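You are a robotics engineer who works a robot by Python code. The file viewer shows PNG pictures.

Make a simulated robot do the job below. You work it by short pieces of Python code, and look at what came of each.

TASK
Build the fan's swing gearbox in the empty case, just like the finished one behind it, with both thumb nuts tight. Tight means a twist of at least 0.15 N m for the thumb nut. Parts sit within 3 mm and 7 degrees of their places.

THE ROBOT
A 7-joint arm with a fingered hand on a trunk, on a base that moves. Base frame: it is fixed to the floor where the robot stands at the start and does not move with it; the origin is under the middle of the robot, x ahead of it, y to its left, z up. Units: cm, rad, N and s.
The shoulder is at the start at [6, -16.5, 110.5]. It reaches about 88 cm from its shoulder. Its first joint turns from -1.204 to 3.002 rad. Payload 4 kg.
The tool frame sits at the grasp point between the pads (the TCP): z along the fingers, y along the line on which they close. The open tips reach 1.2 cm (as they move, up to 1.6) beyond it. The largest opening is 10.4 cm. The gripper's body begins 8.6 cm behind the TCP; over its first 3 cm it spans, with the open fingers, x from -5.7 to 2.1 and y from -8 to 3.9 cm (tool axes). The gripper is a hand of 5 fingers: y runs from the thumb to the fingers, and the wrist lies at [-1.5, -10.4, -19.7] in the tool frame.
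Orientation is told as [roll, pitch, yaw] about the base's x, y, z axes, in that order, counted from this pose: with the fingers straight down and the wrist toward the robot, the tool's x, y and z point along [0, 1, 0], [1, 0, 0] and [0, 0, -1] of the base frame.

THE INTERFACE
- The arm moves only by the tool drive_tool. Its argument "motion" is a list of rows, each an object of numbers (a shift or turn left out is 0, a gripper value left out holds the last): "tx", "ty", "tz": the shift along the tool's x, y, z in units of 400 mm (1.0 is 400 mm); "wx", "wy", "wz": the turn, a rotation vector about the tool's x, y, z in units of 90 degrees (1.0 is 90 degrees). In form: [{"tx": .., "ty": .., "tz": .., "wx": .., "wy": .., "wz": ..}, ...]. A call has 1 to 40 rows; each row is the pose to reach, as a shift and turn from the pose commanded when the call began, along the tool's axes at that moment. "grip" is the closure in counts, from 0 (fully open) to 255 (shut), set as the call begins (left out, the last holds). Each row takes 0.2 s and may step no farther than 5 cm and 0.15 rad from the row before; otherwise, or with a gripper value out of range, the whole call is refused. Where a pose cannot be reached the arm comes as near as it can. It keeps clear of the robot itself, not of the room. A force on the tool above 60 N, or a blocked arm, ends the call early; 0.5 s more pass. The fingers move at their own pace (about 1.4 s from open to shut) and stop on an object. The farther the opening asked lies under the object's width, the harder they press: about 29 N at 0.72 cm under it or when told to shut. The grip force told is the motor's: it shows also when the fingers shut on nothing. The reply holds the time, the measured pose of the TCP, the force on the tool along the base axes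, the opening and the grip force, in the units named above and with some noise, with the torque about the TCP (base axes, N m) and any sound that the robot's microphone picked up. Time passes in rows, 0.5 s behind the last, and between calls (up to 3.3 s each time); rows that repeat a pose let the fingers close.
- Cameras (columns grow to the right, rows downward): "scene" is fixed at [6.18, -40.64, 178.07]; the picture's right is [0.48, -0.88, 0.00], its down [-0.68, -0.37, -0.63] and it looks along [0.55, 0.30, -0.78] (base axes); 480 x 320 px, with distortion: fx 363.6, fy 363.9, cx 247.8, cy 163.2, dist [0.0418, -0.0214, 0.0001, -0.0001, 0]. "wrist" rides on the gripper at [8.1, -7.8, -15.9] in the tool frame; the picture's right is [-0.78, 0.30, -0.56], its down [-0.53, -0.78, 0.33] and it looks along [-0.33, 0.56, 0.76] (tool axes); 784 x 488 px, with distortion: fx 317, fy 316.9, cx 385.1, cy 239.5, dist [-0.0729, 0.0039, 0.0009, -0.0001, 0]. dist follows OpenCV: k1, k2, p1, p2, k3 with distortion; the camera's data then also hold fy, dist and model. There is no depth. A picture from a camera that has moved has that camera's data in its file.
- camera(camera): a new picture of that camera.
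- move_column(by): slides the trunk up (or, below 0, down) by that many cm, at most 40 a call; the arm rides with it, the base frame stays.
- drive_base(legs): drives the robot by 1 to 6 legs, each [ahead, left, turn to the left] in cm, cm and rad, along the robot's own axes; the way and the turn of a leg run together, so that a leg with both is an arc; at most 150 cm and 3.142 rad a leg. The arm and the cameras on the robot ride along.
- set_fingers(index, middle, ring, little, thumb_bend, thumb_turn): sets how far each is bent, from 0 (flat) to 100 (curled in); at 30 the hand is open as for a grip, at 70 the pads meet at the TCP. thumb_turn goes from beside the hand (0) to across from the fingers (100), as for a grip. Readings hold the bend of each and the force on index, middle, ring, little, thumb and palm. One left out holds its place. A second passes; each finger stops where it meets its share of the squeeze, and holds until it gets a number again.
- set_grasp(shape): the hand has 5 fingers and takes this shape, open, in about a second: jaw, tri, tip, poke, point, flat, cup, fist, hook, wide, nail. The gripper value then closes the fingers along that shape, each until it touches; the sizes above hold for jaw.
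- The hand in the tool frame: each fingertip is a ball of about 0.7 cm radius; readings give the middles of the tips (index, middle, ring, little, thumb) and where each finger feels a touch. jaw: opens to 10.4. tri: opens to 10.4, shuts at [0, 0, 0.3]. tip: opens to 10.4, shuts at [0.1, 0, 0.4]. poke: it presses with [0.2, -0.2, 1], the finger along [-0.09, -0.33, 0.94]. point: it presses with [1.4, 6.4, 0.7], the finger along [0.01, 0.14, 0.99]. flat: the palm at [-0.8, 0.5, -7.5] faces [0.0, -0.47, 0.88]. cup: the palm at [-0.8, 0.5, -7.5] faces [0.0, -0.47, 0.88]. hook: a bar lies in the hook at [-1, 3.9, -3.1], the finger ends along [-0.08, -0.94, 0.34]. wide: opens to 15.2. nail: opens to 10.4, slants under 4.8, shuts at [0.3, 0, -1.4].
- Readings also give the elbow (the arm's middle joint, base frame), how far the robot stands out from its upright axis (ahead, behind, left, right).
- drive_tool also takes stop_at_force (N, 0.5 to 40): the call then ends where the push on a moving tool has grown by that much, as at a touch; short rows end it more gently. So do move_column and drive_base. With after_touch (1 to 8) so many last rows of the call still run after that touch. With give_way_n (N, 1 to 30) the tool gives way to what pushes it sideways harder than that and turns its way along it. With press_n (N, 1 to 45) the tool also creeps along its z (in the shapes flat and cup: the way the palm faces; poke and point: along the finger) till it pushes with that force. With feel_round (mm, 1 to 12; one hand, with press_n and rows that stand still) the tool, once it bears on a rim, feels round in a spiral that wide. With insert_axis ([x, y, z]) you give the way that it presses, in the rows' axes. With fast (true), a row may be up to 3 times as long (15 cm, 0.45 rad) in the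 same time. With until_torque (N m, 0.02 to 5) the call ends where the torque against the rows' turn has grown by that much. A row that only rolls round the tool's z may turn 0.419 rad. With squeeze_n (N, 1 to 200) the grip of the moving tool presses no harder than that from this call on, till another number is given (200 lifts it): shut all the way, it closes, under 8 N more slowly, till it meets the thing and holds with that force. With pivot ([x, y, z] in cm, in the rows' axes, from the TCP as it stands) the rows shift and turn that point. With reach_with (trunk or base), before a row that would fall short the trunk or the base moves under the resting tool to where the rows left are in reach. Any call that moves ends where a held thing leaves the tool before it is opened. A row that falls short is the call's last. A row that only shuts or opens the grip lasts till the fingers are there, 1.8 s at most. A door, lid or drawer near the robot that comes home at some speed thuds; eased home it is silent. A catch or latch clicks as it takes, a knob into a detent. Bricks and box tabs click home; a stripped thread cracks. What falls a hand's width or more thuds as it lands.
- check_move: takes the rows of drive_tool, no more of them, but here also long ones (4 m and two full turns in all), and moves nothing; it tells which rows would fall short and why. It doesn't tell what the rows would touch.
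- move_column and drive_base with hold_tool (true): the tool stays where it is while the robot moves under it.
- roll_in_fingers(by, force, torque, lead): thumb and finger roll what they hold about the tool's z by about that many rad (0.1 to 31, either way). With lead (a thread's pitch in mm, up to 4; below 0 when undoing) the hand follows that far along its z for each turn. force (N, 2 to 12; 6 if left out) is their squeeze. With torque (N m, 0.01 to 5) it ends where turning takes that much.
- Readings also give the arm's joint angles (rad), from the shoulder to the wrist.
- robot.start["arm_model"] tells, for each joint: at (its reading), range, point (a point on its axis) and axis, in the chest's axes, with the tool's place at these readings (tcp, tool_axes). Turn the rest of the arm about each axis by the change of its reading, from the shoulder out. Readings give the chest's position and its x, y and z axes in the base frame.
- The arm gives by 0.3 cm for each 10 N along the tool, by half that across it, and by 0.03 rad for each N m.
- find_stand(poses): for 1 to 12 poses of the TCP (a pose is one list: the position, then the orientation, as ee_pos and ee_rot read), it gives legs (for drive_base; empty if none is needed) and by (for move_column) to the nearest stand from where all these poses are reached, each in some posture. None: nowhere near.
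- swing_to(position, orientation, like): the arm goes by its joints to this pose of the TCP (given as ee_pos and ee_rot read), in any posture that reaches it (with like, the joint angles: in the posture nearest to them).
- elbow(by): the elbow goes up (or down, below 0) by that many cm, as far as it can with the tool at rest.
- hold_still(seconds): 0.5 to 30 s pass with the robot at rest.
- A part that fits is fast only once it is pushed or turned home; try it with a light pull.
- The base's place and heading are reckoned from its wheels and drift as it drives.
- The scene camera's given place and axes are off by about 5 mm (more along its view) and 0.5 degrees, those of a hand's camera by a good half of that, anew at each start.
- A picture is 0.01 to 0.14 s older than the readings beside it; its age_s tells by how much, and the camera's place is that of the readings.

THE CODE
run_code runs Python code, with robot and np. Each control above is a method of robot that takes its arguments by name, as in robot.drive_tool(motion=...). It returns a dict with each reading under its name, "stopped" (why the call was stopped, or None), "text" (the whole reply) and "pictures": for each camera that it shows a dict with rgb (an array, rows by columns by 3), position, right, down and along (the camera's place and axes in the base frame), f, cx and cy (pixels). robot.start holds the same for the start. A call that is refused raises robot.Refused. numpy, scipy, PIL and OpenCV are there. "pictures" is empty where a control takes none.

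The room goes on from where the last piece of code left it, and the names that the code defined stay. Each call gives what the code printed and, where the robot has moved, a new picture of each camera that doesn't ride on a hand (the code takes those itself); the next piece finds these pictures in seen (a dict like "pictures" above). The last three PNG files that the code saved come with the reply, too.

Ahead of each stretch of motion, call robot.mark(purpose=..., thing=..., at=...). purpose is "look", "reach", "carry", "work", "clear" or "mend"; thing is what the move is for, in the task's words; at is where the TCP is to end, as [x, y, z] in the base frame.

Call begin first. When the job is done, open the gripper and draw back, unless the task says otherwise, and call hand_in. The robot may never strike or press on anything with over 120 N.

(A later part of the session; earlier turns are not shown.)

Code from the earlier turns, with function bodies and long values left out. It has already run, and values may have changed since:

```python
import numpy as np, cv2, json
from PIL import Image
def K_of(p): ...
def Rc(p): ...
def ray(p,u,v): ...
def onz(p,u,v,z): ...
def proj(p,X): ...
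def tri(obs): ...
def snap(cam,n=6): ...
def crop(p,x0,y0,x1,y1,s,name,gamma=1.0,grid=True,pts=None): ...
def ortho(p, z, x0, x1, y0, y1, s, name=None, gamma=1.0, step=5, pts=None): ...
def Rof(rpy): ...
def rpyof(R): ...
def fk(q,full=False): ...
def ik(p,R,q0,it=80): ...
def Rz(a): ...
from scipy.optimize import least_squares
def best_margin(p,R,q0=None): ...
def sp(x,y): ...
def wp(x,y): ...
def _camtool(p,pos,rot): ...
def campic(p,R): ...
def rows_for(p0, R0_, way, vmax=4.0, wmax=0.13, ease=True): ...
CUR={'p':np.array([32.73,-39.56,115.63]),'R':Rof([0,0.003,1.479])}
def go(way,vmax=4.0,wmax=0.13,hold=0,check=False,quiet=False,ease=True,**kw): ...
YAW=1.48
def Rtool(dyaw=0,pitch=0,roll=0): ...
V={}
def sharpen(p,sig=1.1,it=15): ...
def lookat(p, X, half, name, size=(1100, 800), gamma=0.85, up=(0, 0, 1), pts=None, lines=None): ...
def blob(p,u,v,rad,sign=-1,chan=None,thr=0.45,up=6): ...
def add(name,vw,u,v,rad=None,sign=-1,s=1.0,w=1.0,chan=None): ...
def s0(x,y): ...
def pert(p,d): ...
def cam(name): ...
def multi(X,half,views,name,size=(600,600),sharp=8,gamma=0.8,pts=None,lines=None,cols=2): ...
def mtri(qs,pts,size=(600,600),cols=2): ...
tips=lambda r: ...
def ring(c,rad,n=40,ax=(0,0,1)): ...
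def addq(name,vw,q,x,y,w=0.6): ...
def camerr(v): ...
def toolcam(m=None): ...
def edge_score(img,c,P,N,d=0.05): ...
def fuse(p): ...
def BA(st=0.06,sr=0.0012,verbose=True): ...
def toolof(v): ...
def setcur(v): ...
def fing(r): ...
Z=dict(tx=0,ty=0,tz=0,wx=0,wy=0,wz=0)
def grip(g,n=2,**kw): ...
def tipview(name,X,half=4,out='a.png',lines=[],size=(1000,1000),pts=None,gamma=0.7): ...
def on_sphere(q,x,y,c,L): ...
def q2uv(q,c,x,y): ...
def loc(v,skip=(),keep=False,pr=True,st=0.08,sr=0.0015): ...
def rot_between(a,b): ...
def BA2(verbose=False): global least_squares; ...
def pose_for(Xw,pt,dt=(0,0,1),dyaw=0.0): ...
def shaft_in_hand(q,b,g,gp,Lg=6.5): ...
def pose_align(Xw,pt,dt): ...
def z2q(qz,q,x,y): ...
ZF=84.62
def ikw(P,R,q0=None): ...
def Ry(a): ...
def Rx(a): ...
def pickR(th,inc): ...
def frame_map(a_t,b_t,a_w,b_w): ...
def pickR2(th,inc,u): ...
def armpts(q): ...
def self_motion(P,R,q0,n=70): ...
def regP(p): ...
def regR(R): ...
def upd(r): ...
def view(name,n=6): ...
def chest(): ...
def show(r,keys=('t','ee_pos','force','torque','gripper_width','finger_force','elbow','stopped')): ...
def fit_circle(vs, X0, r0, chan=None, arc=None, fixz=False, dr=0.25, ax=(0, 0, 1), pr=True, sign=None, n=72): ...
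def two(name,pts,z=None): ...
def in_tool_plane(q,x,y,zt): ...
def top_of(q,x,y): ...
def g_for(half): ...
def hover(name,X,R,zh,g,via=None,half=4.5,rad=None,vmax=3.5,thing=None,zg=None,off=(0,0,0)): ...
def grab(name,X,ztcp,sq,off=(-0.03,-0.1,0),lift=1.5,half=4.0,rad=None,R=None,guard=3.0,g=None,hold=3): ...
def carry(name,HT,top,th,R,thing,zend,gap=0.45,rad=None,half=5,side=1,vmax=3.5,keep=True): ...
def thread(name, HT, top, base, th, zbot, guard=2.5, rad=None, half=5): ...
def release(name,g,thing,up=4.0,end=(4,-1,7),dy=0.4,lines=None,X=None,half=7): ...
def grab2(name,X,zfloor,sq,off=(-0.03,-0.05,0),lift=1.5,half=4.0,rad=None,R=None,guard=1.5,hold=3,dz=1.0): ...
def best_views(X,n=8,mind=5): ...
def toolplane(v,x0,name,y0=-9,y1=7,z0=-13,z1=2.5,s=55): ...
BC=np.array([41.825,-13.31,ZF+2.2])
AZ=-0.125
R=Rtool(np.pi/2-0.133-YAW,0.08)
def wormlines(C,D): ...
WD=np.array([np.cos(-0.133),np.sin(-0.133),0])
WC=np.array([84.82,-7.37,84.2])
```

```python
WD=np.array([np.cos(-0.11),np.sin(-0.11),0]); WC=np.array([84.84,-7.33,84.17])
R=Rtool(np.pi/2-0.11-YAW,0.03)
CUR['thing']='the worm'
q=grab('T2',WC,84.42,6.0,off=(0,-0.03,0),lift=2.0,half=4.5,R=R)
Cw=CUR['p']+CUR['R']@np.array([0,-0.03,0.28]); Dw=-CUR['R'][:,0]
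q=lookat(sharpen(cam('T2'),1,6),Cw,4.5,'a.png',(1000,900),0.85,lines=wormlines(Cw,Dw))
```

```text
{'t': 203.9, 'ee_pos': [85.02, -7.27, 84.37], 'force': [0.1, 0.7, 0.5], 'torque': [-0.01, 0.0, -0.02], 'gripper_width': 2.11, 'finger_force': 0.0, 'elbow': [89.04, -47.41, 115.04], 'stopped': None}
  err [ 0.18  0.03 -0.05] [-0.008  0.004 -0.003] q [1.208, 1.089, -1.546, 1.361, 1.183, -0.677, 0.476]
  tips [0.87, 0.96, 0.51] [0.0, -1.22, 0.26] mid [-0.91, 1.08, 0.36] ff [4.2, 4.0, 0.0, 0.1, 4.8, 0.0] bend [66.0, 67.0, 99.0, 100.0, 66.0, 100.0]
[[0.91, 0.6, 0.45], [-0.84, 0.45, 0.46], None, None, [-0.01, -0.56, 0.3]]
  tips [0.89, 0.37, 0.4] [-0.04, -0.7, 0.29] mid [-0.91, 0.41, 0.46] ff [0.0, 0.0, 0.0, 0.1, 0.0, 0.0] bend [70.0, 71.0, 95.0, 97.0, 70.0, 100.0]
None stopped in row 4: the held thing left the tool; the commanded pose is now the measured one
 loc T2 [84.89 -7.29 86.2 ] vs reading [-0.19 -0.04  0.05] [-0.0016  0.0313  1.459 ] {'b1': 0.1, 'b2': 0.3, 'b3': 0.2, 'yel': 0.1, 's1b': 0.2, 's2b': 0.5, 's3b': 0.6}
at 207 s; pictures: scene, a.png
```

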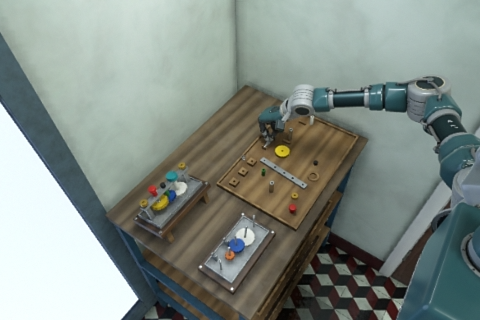

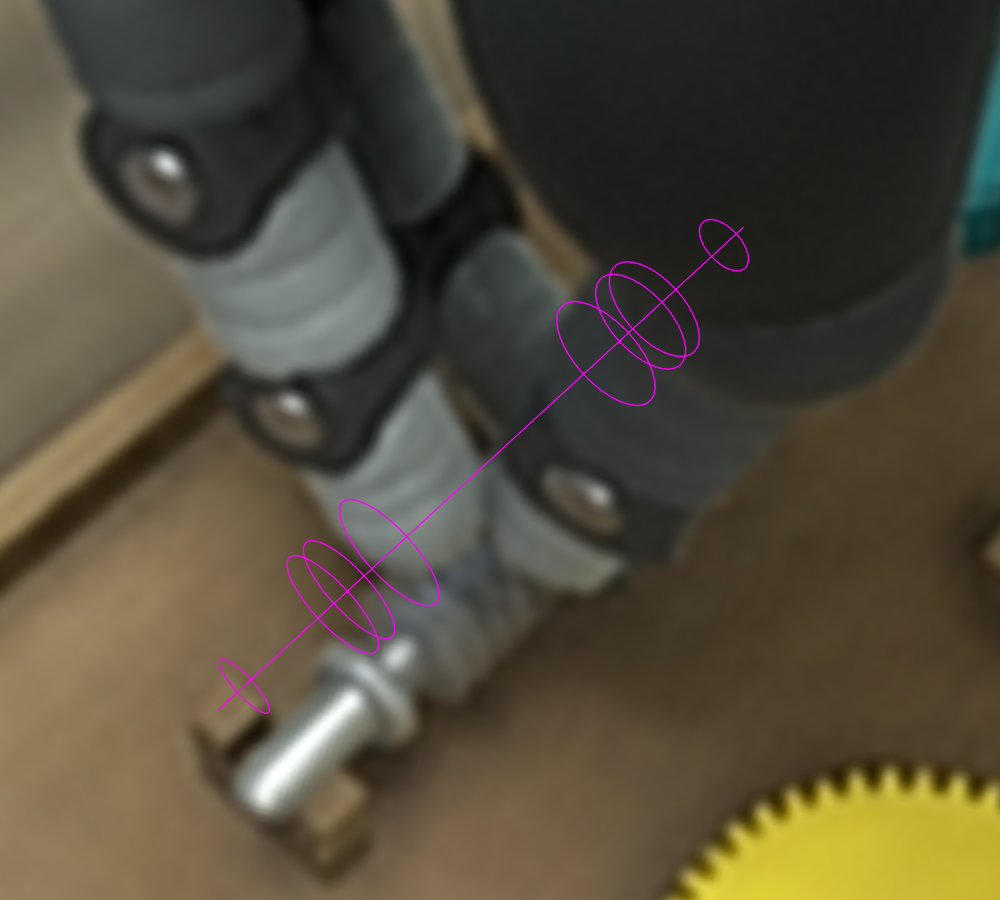

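```python
robot.mark(purpose='mend',thing='the worm',at=[84.8,-7.2,84.0])
r=robot.drive_tool(motion=[Z]*2,grip=g_for(1.9)); CUR['r']=r; fing(r)
p=view('T3',8); loc('T3')
q=lookat(sharpen(cam('T3'),1,6),WC,4.5,'a.png',(1000,900),0.85,lines=wormlines(WC,WD))
```

```text
tips [0.87, 1.84, 0.4] [0.05, -1.96, 0.32] mid [-0.89, 1.84, 0.31] ff [0.0, 0.0, 0.0, 0.0, 0.0, 0.0] bend [60.0, 61.0, 95.0, 96.0, 62.0, 100.0]
 loc T3 [84.85 -7.27 86.19] vs reading [-0.2  -0.03  0.04] [-0.0017  0.0318  1.4595] {'b1': 0.1, 'b2': 0.3, 'b3': 0.2, 'yel': 0.1, 's1b': 0.2, 's2b': 0.5, 's3b': 0.8}
at 208 s; pictures: scene, a.png
```

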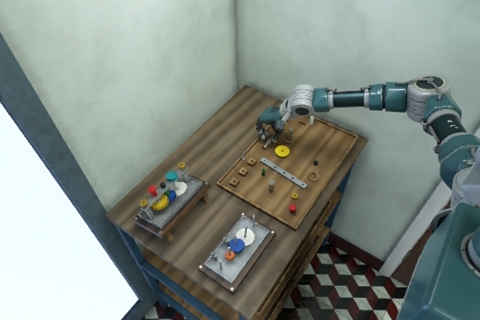

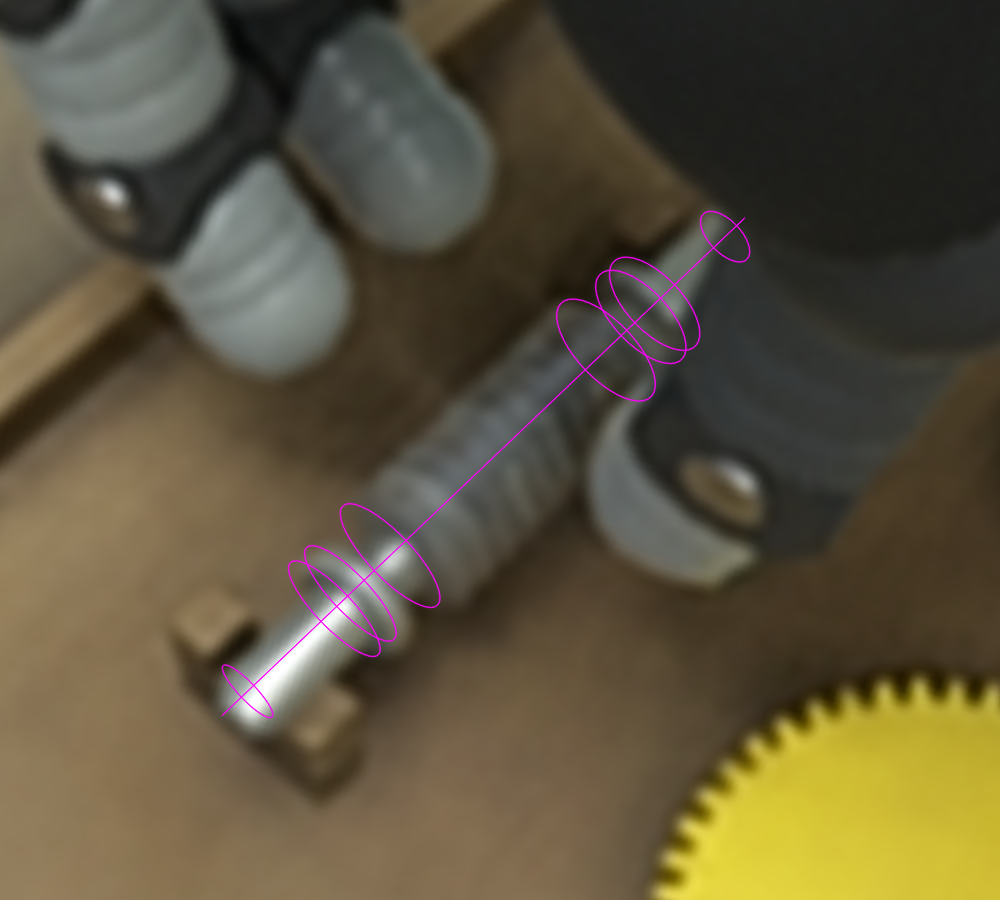

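```python
V['S9']=snap('scene',16)
qs=multi(WC,4.5,['T3','T1','S9','S8'],'a.png',size=(800,700),sharp=6,gamma=0.65)
```

```text
at 208 s; pictures: a.png
```

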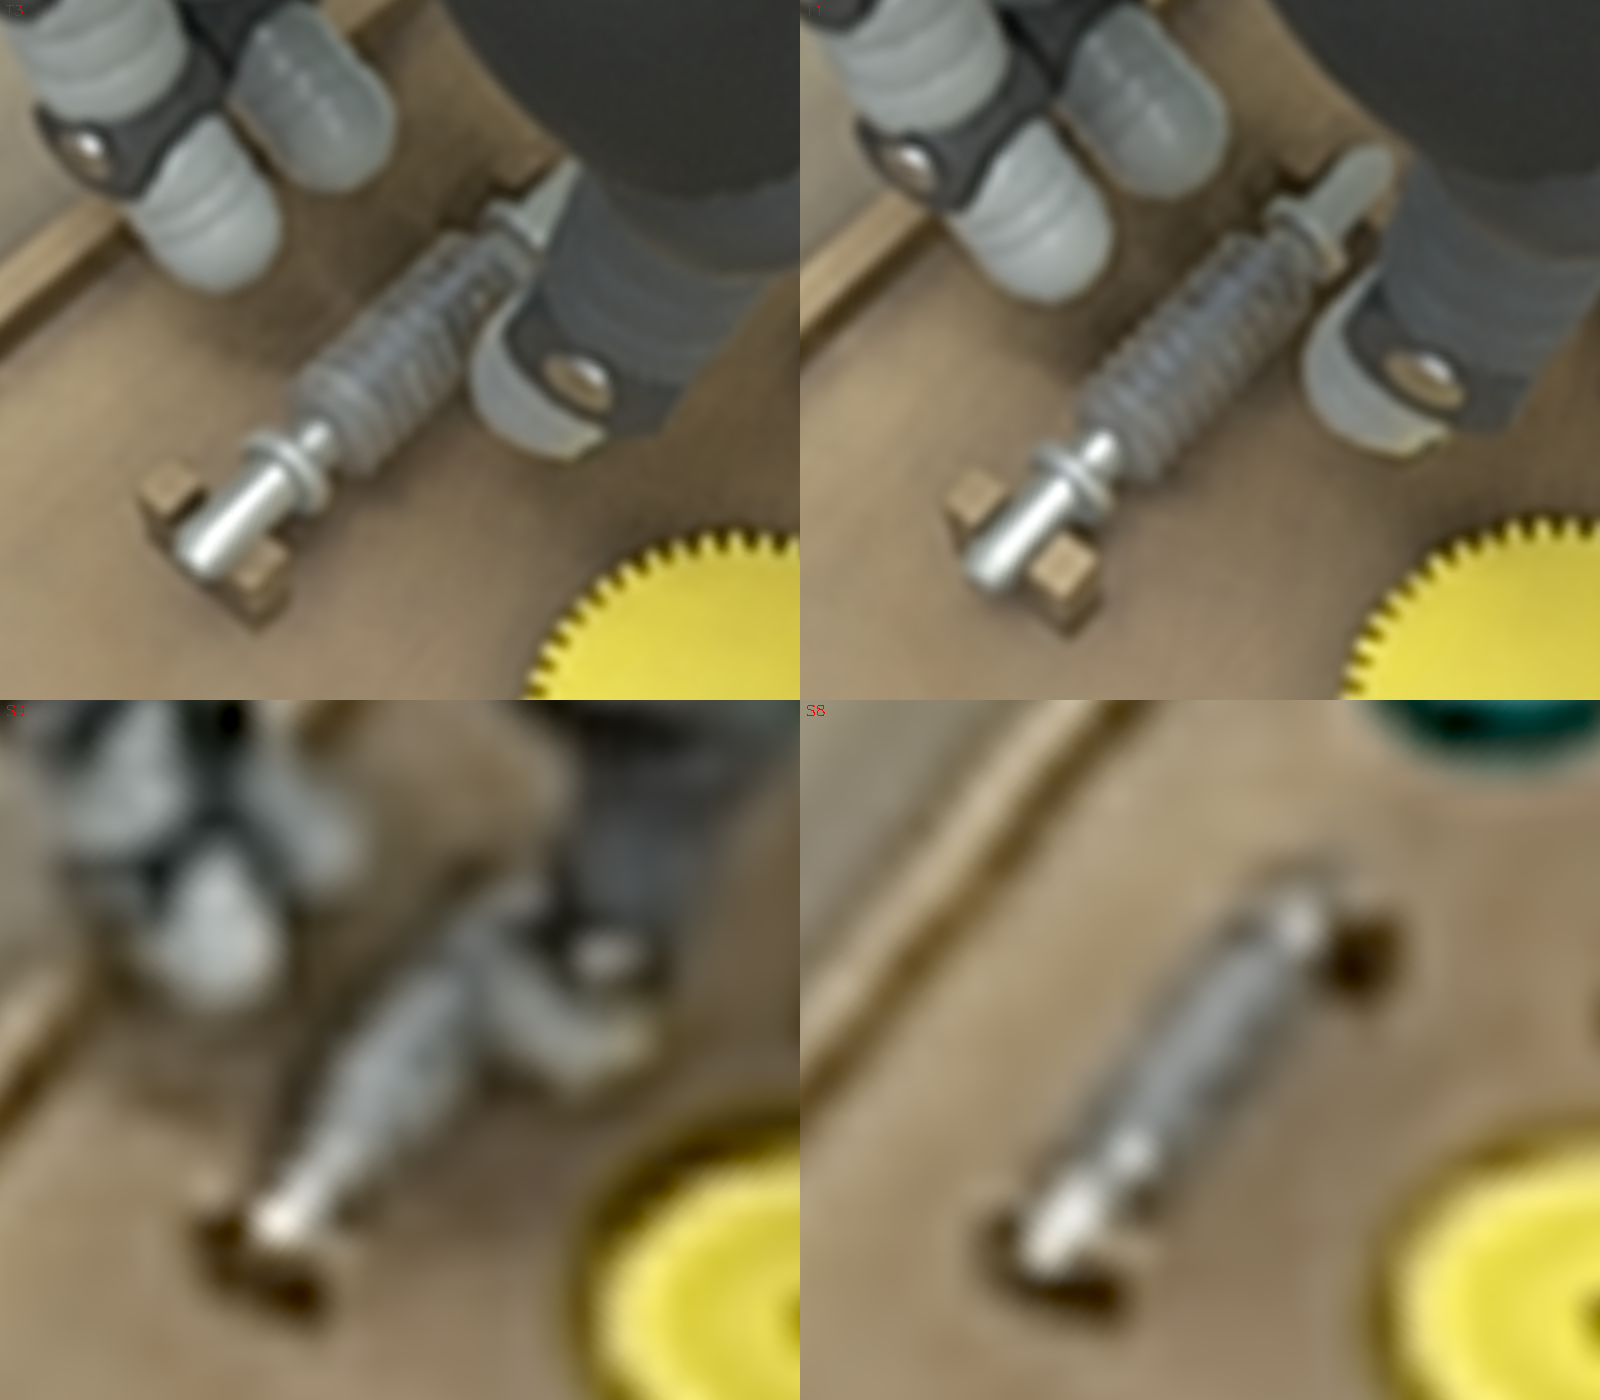

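```python
WC2=np.array([84.92,-7.42,84.2]); R=CUR['R']
G=np.array([WC2[0],WC2[1],84.02])-R@np.array([0,-0.12,0])
r=go([(G+[0,0,0.7],R),(G,R)],vmax=0.5,stop_at_force=2.5)
p=view('T4',6); loc('T4')
r=robot.drive_tool(motion=[Z]*3,grip=255,squeeze_n=5); CUR['r']=r; fing(r); print(r['touch'],r['force'],r['torque'])
p=view('T5',6); loc('T5')
qs=multi(WC2,4.5,['T4','T5'],'a.png',size=(900,800),sharp=6,gamma=0.7,lines=wormlines(WC2,WD))
```

```text
{'t': 209.6, 'ee_pos': [85.11, -7.21, 84.2], 'force': [0.2, -0.9, 1.3], 'torque': [0.01, 0.01, 0.04], 'gripper_width': 2.14, 'finger_force': 0.1, 'elbow': [89.02, -47.42, 114.97], 'stopped': None}
  err [0.18 0.09 0.18] [-0.002 -0.003 -0.002] q [1.19, 1.089, -1.534, 1.365, 1.161, -0.672, 0.487]
 loc T4 [84.96 -7.35 84.07] vs reading [-0.15 -0.14 -0.13] [-0.0037  0.034   1.4573] {'b1': 0.1, 'b2': 0.1, 'b3': 0.2, 'yel': 0.3, 's3b': 0.3}
  tips [0.79, 0.7, 0.41] [-0.01, -0.49, 0.25] mid [-0.85, 0.84, 0.26] ff [1.1, 0.3, 0.1, 0.1, 1.2, 0.0] bend [70.0, 70.0, 98.0, 99.0, 73.0, 100.0]
[[0.7, 0.47, -0.43], None, None, None, [0.25, -0.13, -0.41]] [1.2, 0.5, -0.3] [0.0, 0.0, 0.02]
 loc T5 [85.02 -7.34 84.03] vs reading [-0.08 -0.07  0.06] [-0.0037  0.0329  1.4566] {'b1': 0.1, 'b2': 0.1, 'b3': 0.1, 'yel': 0.3, 's2b': 1.4, 's3b': 0.4}
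at 211 s; pictures: scene, a.png
```

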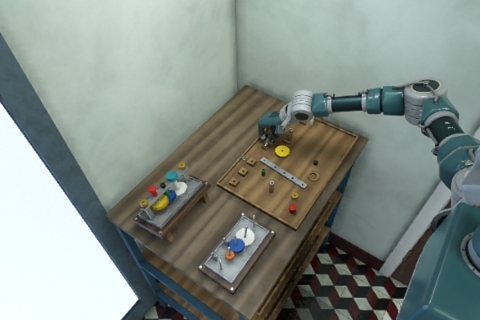

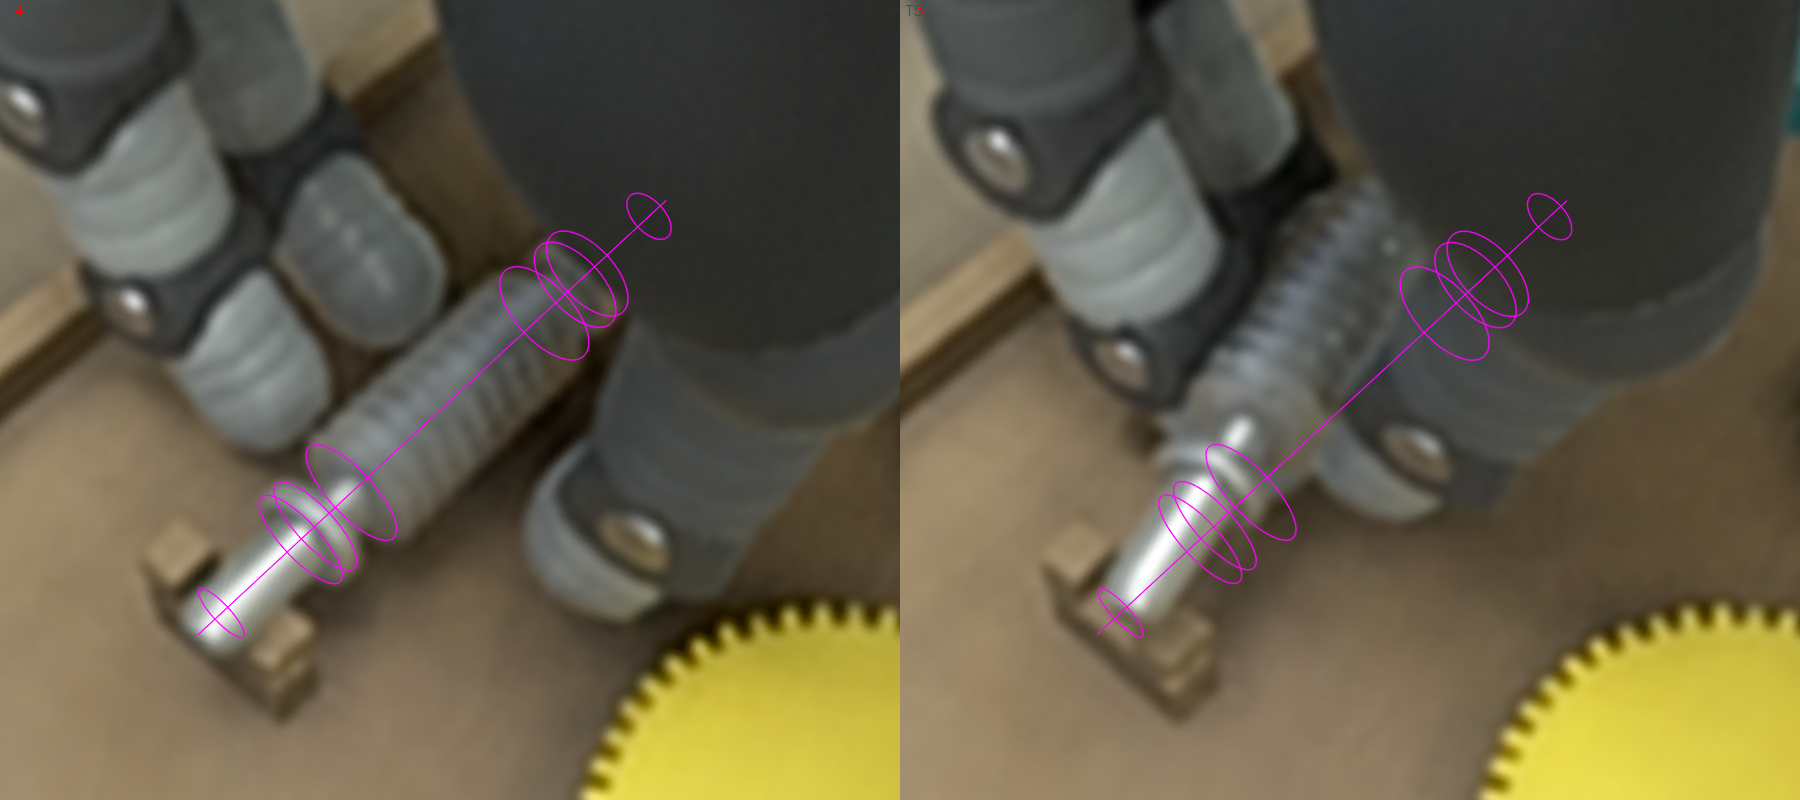

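```python
V['S10']=snap('scene',16)
r=robot.hold_still(seconds=0.5); CUR['r']=r; fing(r); print(r['touch'],r['force'])
p=view('T6',10); loc('T6')
qs=multi(WC2+[0,0,0.5],4.0,['T6','S10'],'a.png',size=(900,900),sharp=6,gamma=0.65)
```

```text
tips [0.83, 0.59, 0.31] [-0.01, -0.49, 0.25] mid [-0.85, 0.84, 0.26] ff [1.1, 0.2, 0.1, 0.0, 1.2, 0.1] bend [70.0, 70.0, 100.0, 100.0, 71.0, 100.0]
[[0.7, 0.5, -0.33], None, None, None, [0.29, -0.13, -0.48]] [0.9, 0.6, 0.0]
 loc T6 [85.   -7.33 84.03] vs reading [-0.08 -0.06  0.05] [-0.0035  0.0327  1.4573] {'b1': 0.1, 'b2': 0.2, 'b3': 0.2, 'yel': 0.2, 's2b': 1.3, 's3b': 0.5}
at 212 s; pictures: scene, a.png
```

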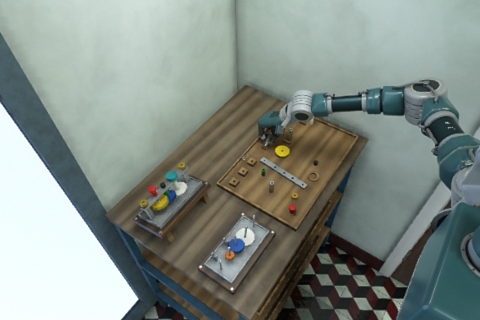

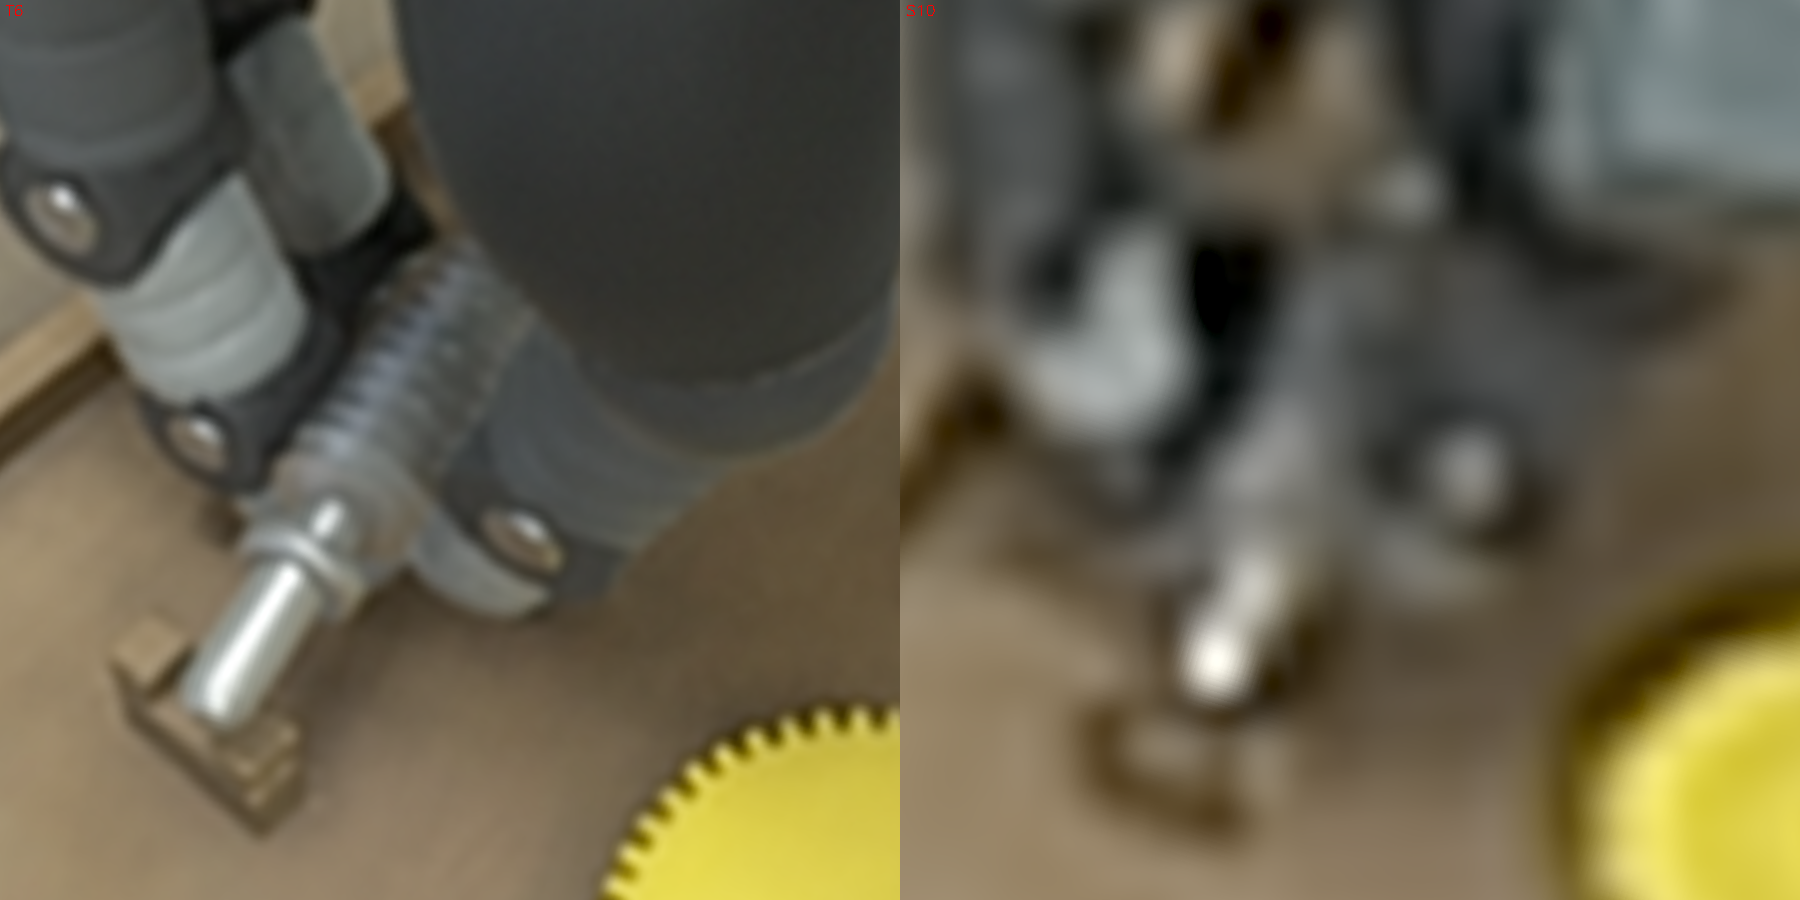

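```python
def fit_worm(q,feats,touch=None,C0=None,D0=None,extra=None):
    P0=CUR['p'];R0=CUR['R']
    def un(x): 
        D=np.array([-1,x[3],x[4]]); return x[:3],D/np.linalg.norm(D)
    def res(x):
        C,D=un(x); e=[]
        for s,(u,v),w in feats: e+=list((proj(q,P0+R0@(C+D*s))[0]-[u,v])/w)
        for T in (touch or []):
            d=np.array(T)-C; d-=D*(d@D); e.append((np.linalg.norm(d)-0.58)/0.07)
        if extra: e+=extra(C,D)
        return np.array(e)
    s=least_squares(res,np.r_[C0,0,0]); C,D=un(s.x); cov=np.linalg.inv(s.jac.T@s.jac)
    print('C',np.round(C,2),'D',np.round(D,3),'sd',np.round(np.sqrt(np.diag(cov)),3),'res',np.round(s.fun,1)); return C,D
C,D=fit_worm(qs['T6'],[(-3.25,(213,700),5),(-2.05,(300,577),4),(-1.45,(345,512),7),(1.45,(497,278),15)],[(0.7,0.48,-0.38),(0.27,-0.13,-0.45)],[0,0.1,-1.0])
Cw=CUR['p']+CUR['R']@C; Dw=CUR['R']@D; print(Cw,Dw)
qs=multi(WC2+[0,0,0.5],4.0,['T6','S10'],'a.png',size=(900,900),sharp=6,gamma=0.65,lines=wormlines(Cw,Dw))
```

```text
C [-0.08  0.28 -1.01] D [-0.971  0.157 -0.179] sd [0.042 0.066 0.089 0.048 0.097] res [ 1.1 -1.2 -0.4  0.3 -1.2  1.5  0.9 -0.5  0.1  0.2]
[85.1079772  -7.02624038 85.03561513] [0.98278117 0.05220713 0.17724441]
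at 212 s; pictures: a.png
```

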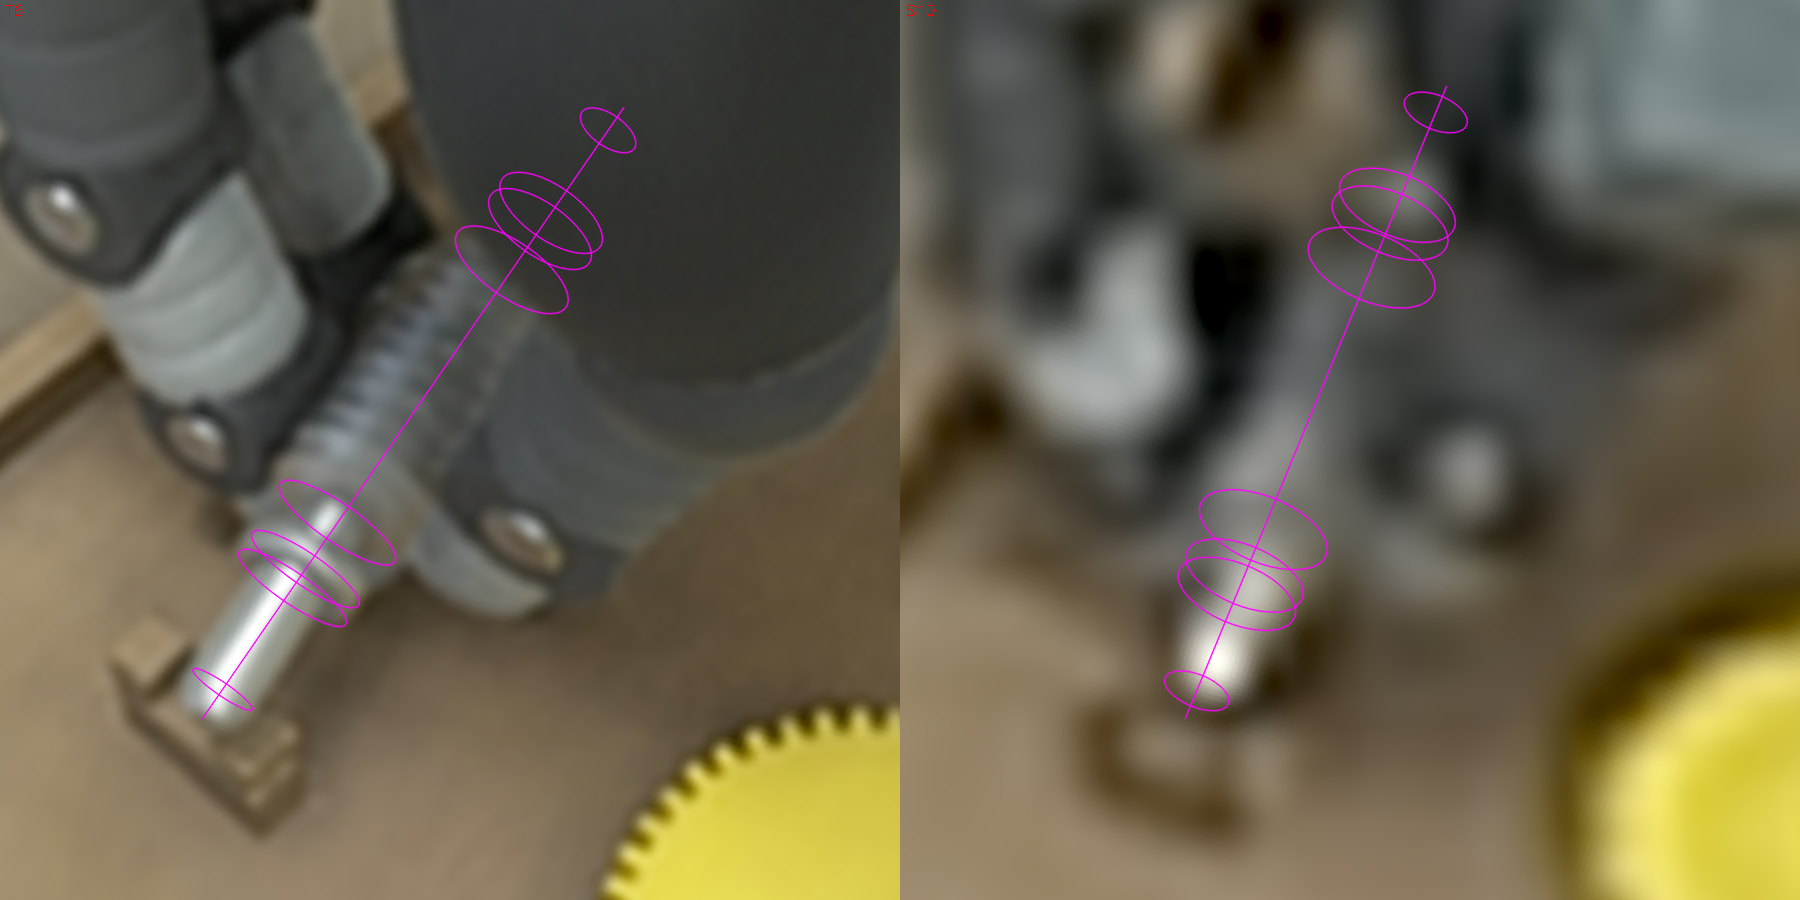

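```python
robot.mark(purpose='carry',thing='the worm',at=[41.8,-13.8,86.5])
r=go([(CUR['p']+[0,0,1.6],CUR['R'])],vmax=0.45); fing(r); print(r['touch'])
p=view('T7',10); loc('T7')
Cw=CUR['p']+CUR['R']@C; Dw=CUR['R']@D
q=lookat(sharpen(cam('T7'),1,6),Cw,4.0,'a.png',(900,900),0.65,lines=wormlines(Cw,Dw))
Image.fromarray(np.hstack([q['rgb'],q['drawn']])).save('a.png')
```

```text
{'t': 212.9, 'ee_pos': [84.96, -7.37, 85.67], 'force': [-0.4, 0.7, 0.7], 'torque': [0.01, -0.02, 0.0], 'gripper_width': 0.14, 'finger_force': 5.0, 'elbow': [89.35, -47.93, 115.21], 'stopped': None}
  err [-0.04 -0.04  0.04] [-0.    -0.001 -0.002] q [1.211, 1.105, -1.52, 1.389, 1.168, -0.707, 0.482]
  tips [0.73, 0.62, 0.39] [0.08, -0.42, 0.2] mid [-0.87, 0.7, 0.15] ff [0.2, 0.0, 0.1, 0.0, 0.1, 0.1] bend [70.0, 71.0, 100.0, 100.0, 72.0, 100.0]
Traceback (most recent call last):
  File "code127", line 2, in <module>
    r=go([(CUR['p']+[0,0,1.6],CUR['R'])],vmax=0.45); fing(r); print(r['touch'])
                                                                    ~^^^^^^^^^
KeyError: 'touch'
at 213 s; pictures: scene
```

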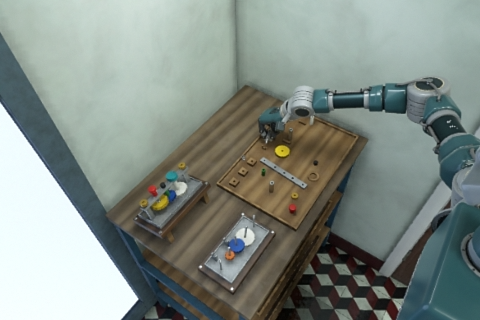

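```python
p=view('T7',10); loc('T7')
Cw=CUR['p']+CUR['R']@C; Dw=CUR['R']@D
q=lookat(sharpen(cam('T7'),1,6),Cw,4.5,'a.png',(900,900),0.65,lines=wormlines(Cw,Dw))
Image.fromarray(np.hstack([q['rgb'],q['drawn']])).save('a.png')
V['S11']=snap('scene',16); lookat(sharpen(cam('S11'),0.7,6),Cw,6,'b.png',(800,800),0.65);
```

```text
loc T7 [84.92 -7.33 85.66] vs reading [-0.04  0.04 -0.01] [-0.0017  0.0299  1.4592] {'b1': 0.1, 'b2': 0.3, 'b3': 0.2, 'yel': 0.0, 's1b': 0.2, 's2b': 0.4, 's3b': 0.7}
at 213 s; pictures: a.png, b.png
```

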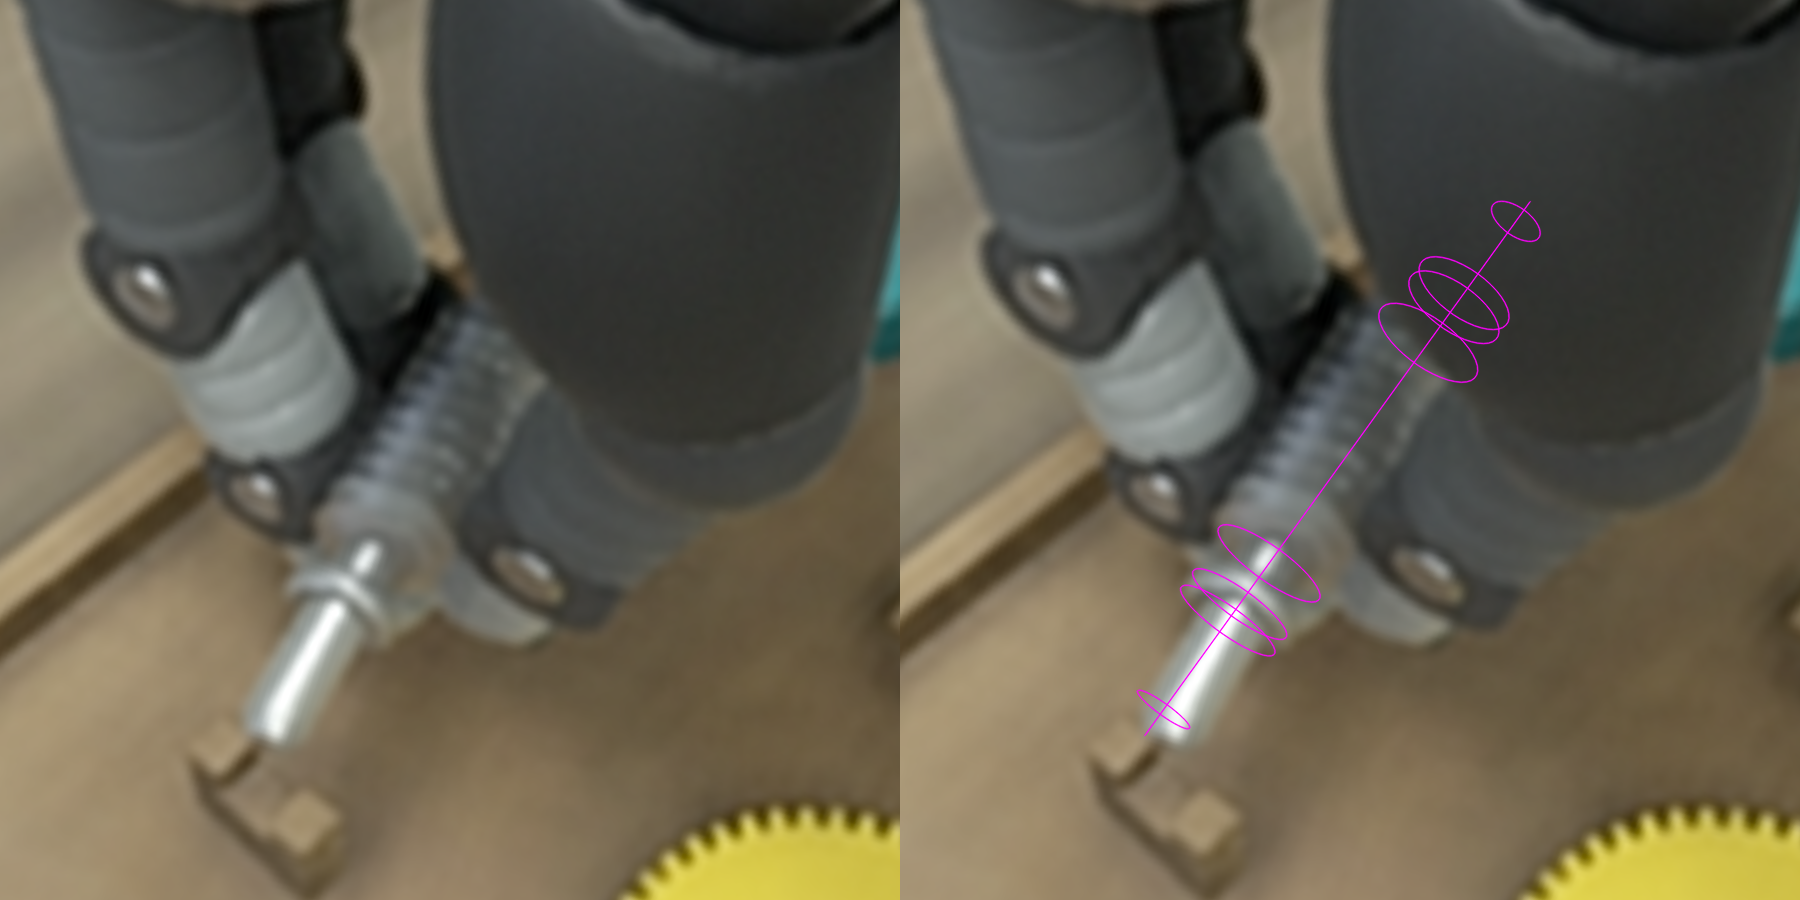

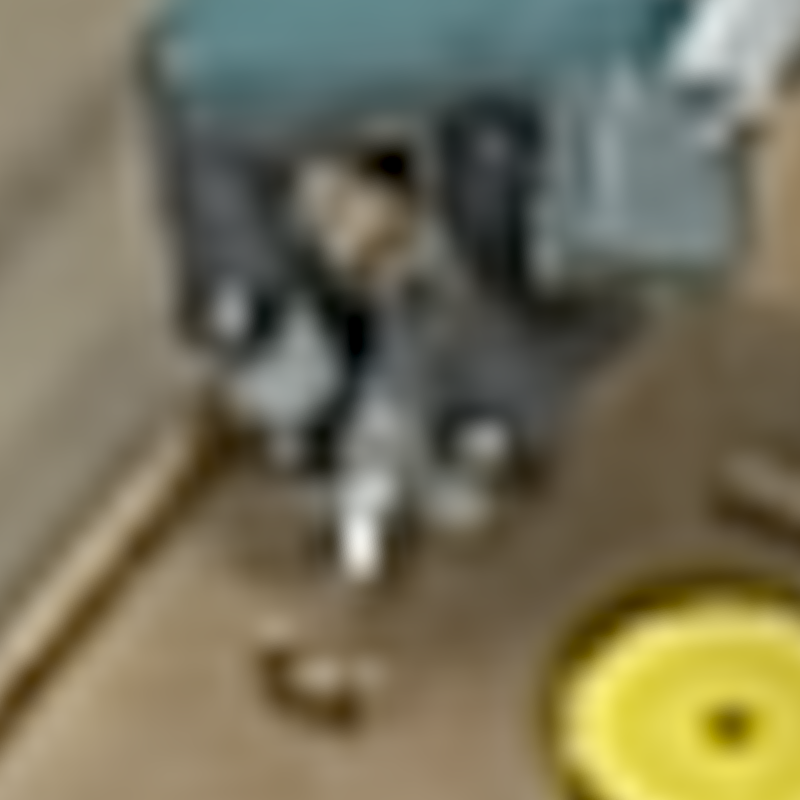

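```python
p=view('T7',20); loc('T7')
Xc=CUR['p']+CUR['R']@np.array([1.0,0,-0.8])
q=lookat(sharpen(cam('T7'),1,10),Xc,2.8,'a.png',(1100,1200),0.6)
print(CUR['r']['fingertips'])
```

```text
loc T7 [84.92 -7.33 85.66] vs reading [-0.04  0.04 -0.01] [-0.0017  0.0299  1.4592] {'b1': 0.1, 'b2': 0.3, 'b3': 0.2, 'yel': 0.0, 's1b': 0.2, 's2b': 0.4, 's3b': 0.7}
[[0.73, 0.62, 0.39], [-0.87, 0.7, 0.15], [-2.47, -0.5, -6.39], [-3.73, -0.57, -6.9], [0.08, -0.42, 0.2]]
at 213 s; pictures: a.png
```

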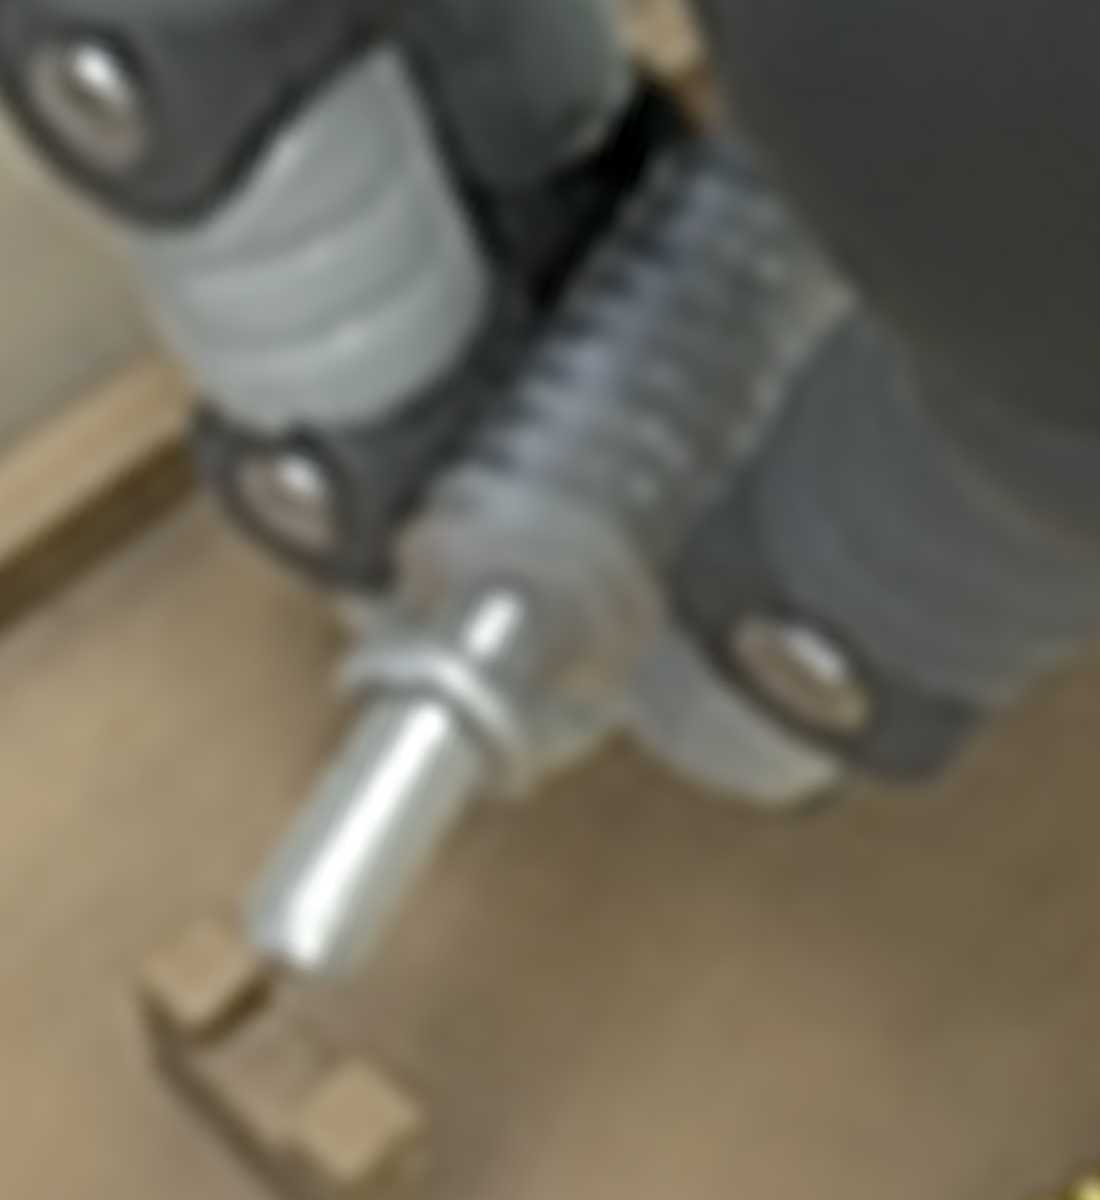

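```python
def tray_(q,u,v,x):
    o=CUR['R'].T@(np.array(q['position'])-CUR['p']); d=CUR['R'].T@ray(q,u,v); return np.round(o+d*(x-o[0])/d[0],2)
for n,(u,v) in dict(DIP=(290,495),PIP=(90,100),TIP=(803,672)).items():
    print(n,[tray_(q,u,v,x).tolist() for x in((0.7,0.9,1.1) if n=='TIP' else (1.3,1.5,1.7))])
print(np.round(proj(q,CUR['p']+np.array(CUR['r']['fingertips'])[[0,1,4]]@CUR['R'].T)))
feats=[(-3.25,(313,925),6),(-2.05,(435,715),6),(-1.45,(520,610),12),(0.8,(765,250),40)]
for z0 in(-0.6,-0.9,-1.2):
  for dz in(-0.2,0.0,0.1):
    C,D=fit_worm(q,feats,None,[0,0.1,z0],extra=lambda C,D:[(C[2]-z0)/0.01,(D[2]-dz)/0.005])
    rr=CUR['R'].T@ray(q,435,715); rr/=np.linalg.norm(rr); print('   ratio %.2f'%(D@rr))
```

```text
DIP [[1.3, 1.73, -0.33], [1.5, 1.44, -0.79], [1.7, 1.16, -1.25]]
PIP [[1.3, 3.0, -2.44], [1.5, 2.67, -2.83], [1.7, 2.35, -3.23]]
TIP [[0.7, -1.47, -1.39], [0.9, -1.64, -1.78], [1.1, -1.81, -2.17]]
[[512. 631.]
 [709. 434.]
 [732. 655.]]
C [-0.29  0.68 -0.6 ] D [-0.948  0.249 -0.2  ] sd [0.029 0.074 0.01  0.032 0.006] res [ 0.5 -1.8  0.6  1.1 -1.8  1.5 -1.3  1.1 -0.1 -0.1]
   ratio 0.26
C [-0.11  0.58 -0.6 ] D [-0.95   0.312 -0.002] sd [0.031 0.071 0.01  0.031 0.005] res [ 0.7 -2.8  0.5  1.6 -2.1  2.3 -1.8  2.1 -0.1 -0.3]
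   ratio 0.46
C [ 0.01  0.51 -0.6 ] D [-0.937  0.334  0.097] sd [0.032 0.069 0.01  0.031 0.006] res [ 1.  -3.6  0.4  2.1 -2.3  2.9 -2.   2.8 -0.1 -0.5]
   ratio 0.55
C [-0.17  0.53 -0.9 ] D [-0.947  0.25  -0.2  ] sd [0.028 0.073 0.01  0.031 0.006] res [ 0.2 -1.4  0.8  0.8 -1.7  1.2 -1.2  0.9 -0.1 -0.1]
   ratio 0.26
C [ 0.    0.44 -0.9 ] D [-0.949  0.314 -0.001] sd [0.031 0.069 0.01  0.031 0.005] res [ 0.5 -2.4  0.6  1.4 -1.9  2.  -1.7  1.9 -0.1 -0.3]
   ratio 0.46
C [ 0.13  0.37 -0.9 ] D [-0.936  0.337  0.098] sd [0.032 0.068 0.01  0.031 0.006] res [ 0.8 -3.2  0.5  1.9 -2.1  2.7 -2.   2.6 -0.1 -0.5]
   ratio 0.55
C [-0.06  0.38 -1.2 ] D [-0.947  0.252 -0.2  ] sd [0.028 0.071 0.01  0.031 0.006] res [ 0.  -1.   0.9  0.6 -1.5  0.9 -1.1  0.6 -0.  -0.1]
   ratio 0.26
C [ 0.12  0.29 -1.2 ] D [-0.948  0.317 -0.001] sd [0.03  0.068 0.01  0.03  0.005] res [ 0.3 -1.9  0.8  1.1 -1.8  1.7 -1.6  1.6 -0.1 -0.2]
   ratio 0.46
C [ 0.24  0.23 -1.2 ] D [-0.935  0.34   0.098] sd [0.031 0.066 0.01  0.03  0.006] res [ 0.6 -2.8  0.6  1.6 -2.   2.4 -1.9  2.4 -0.1 -0.4]
   ratio 0.55
at 213 s; pictures: none, as the robot has not moved
```

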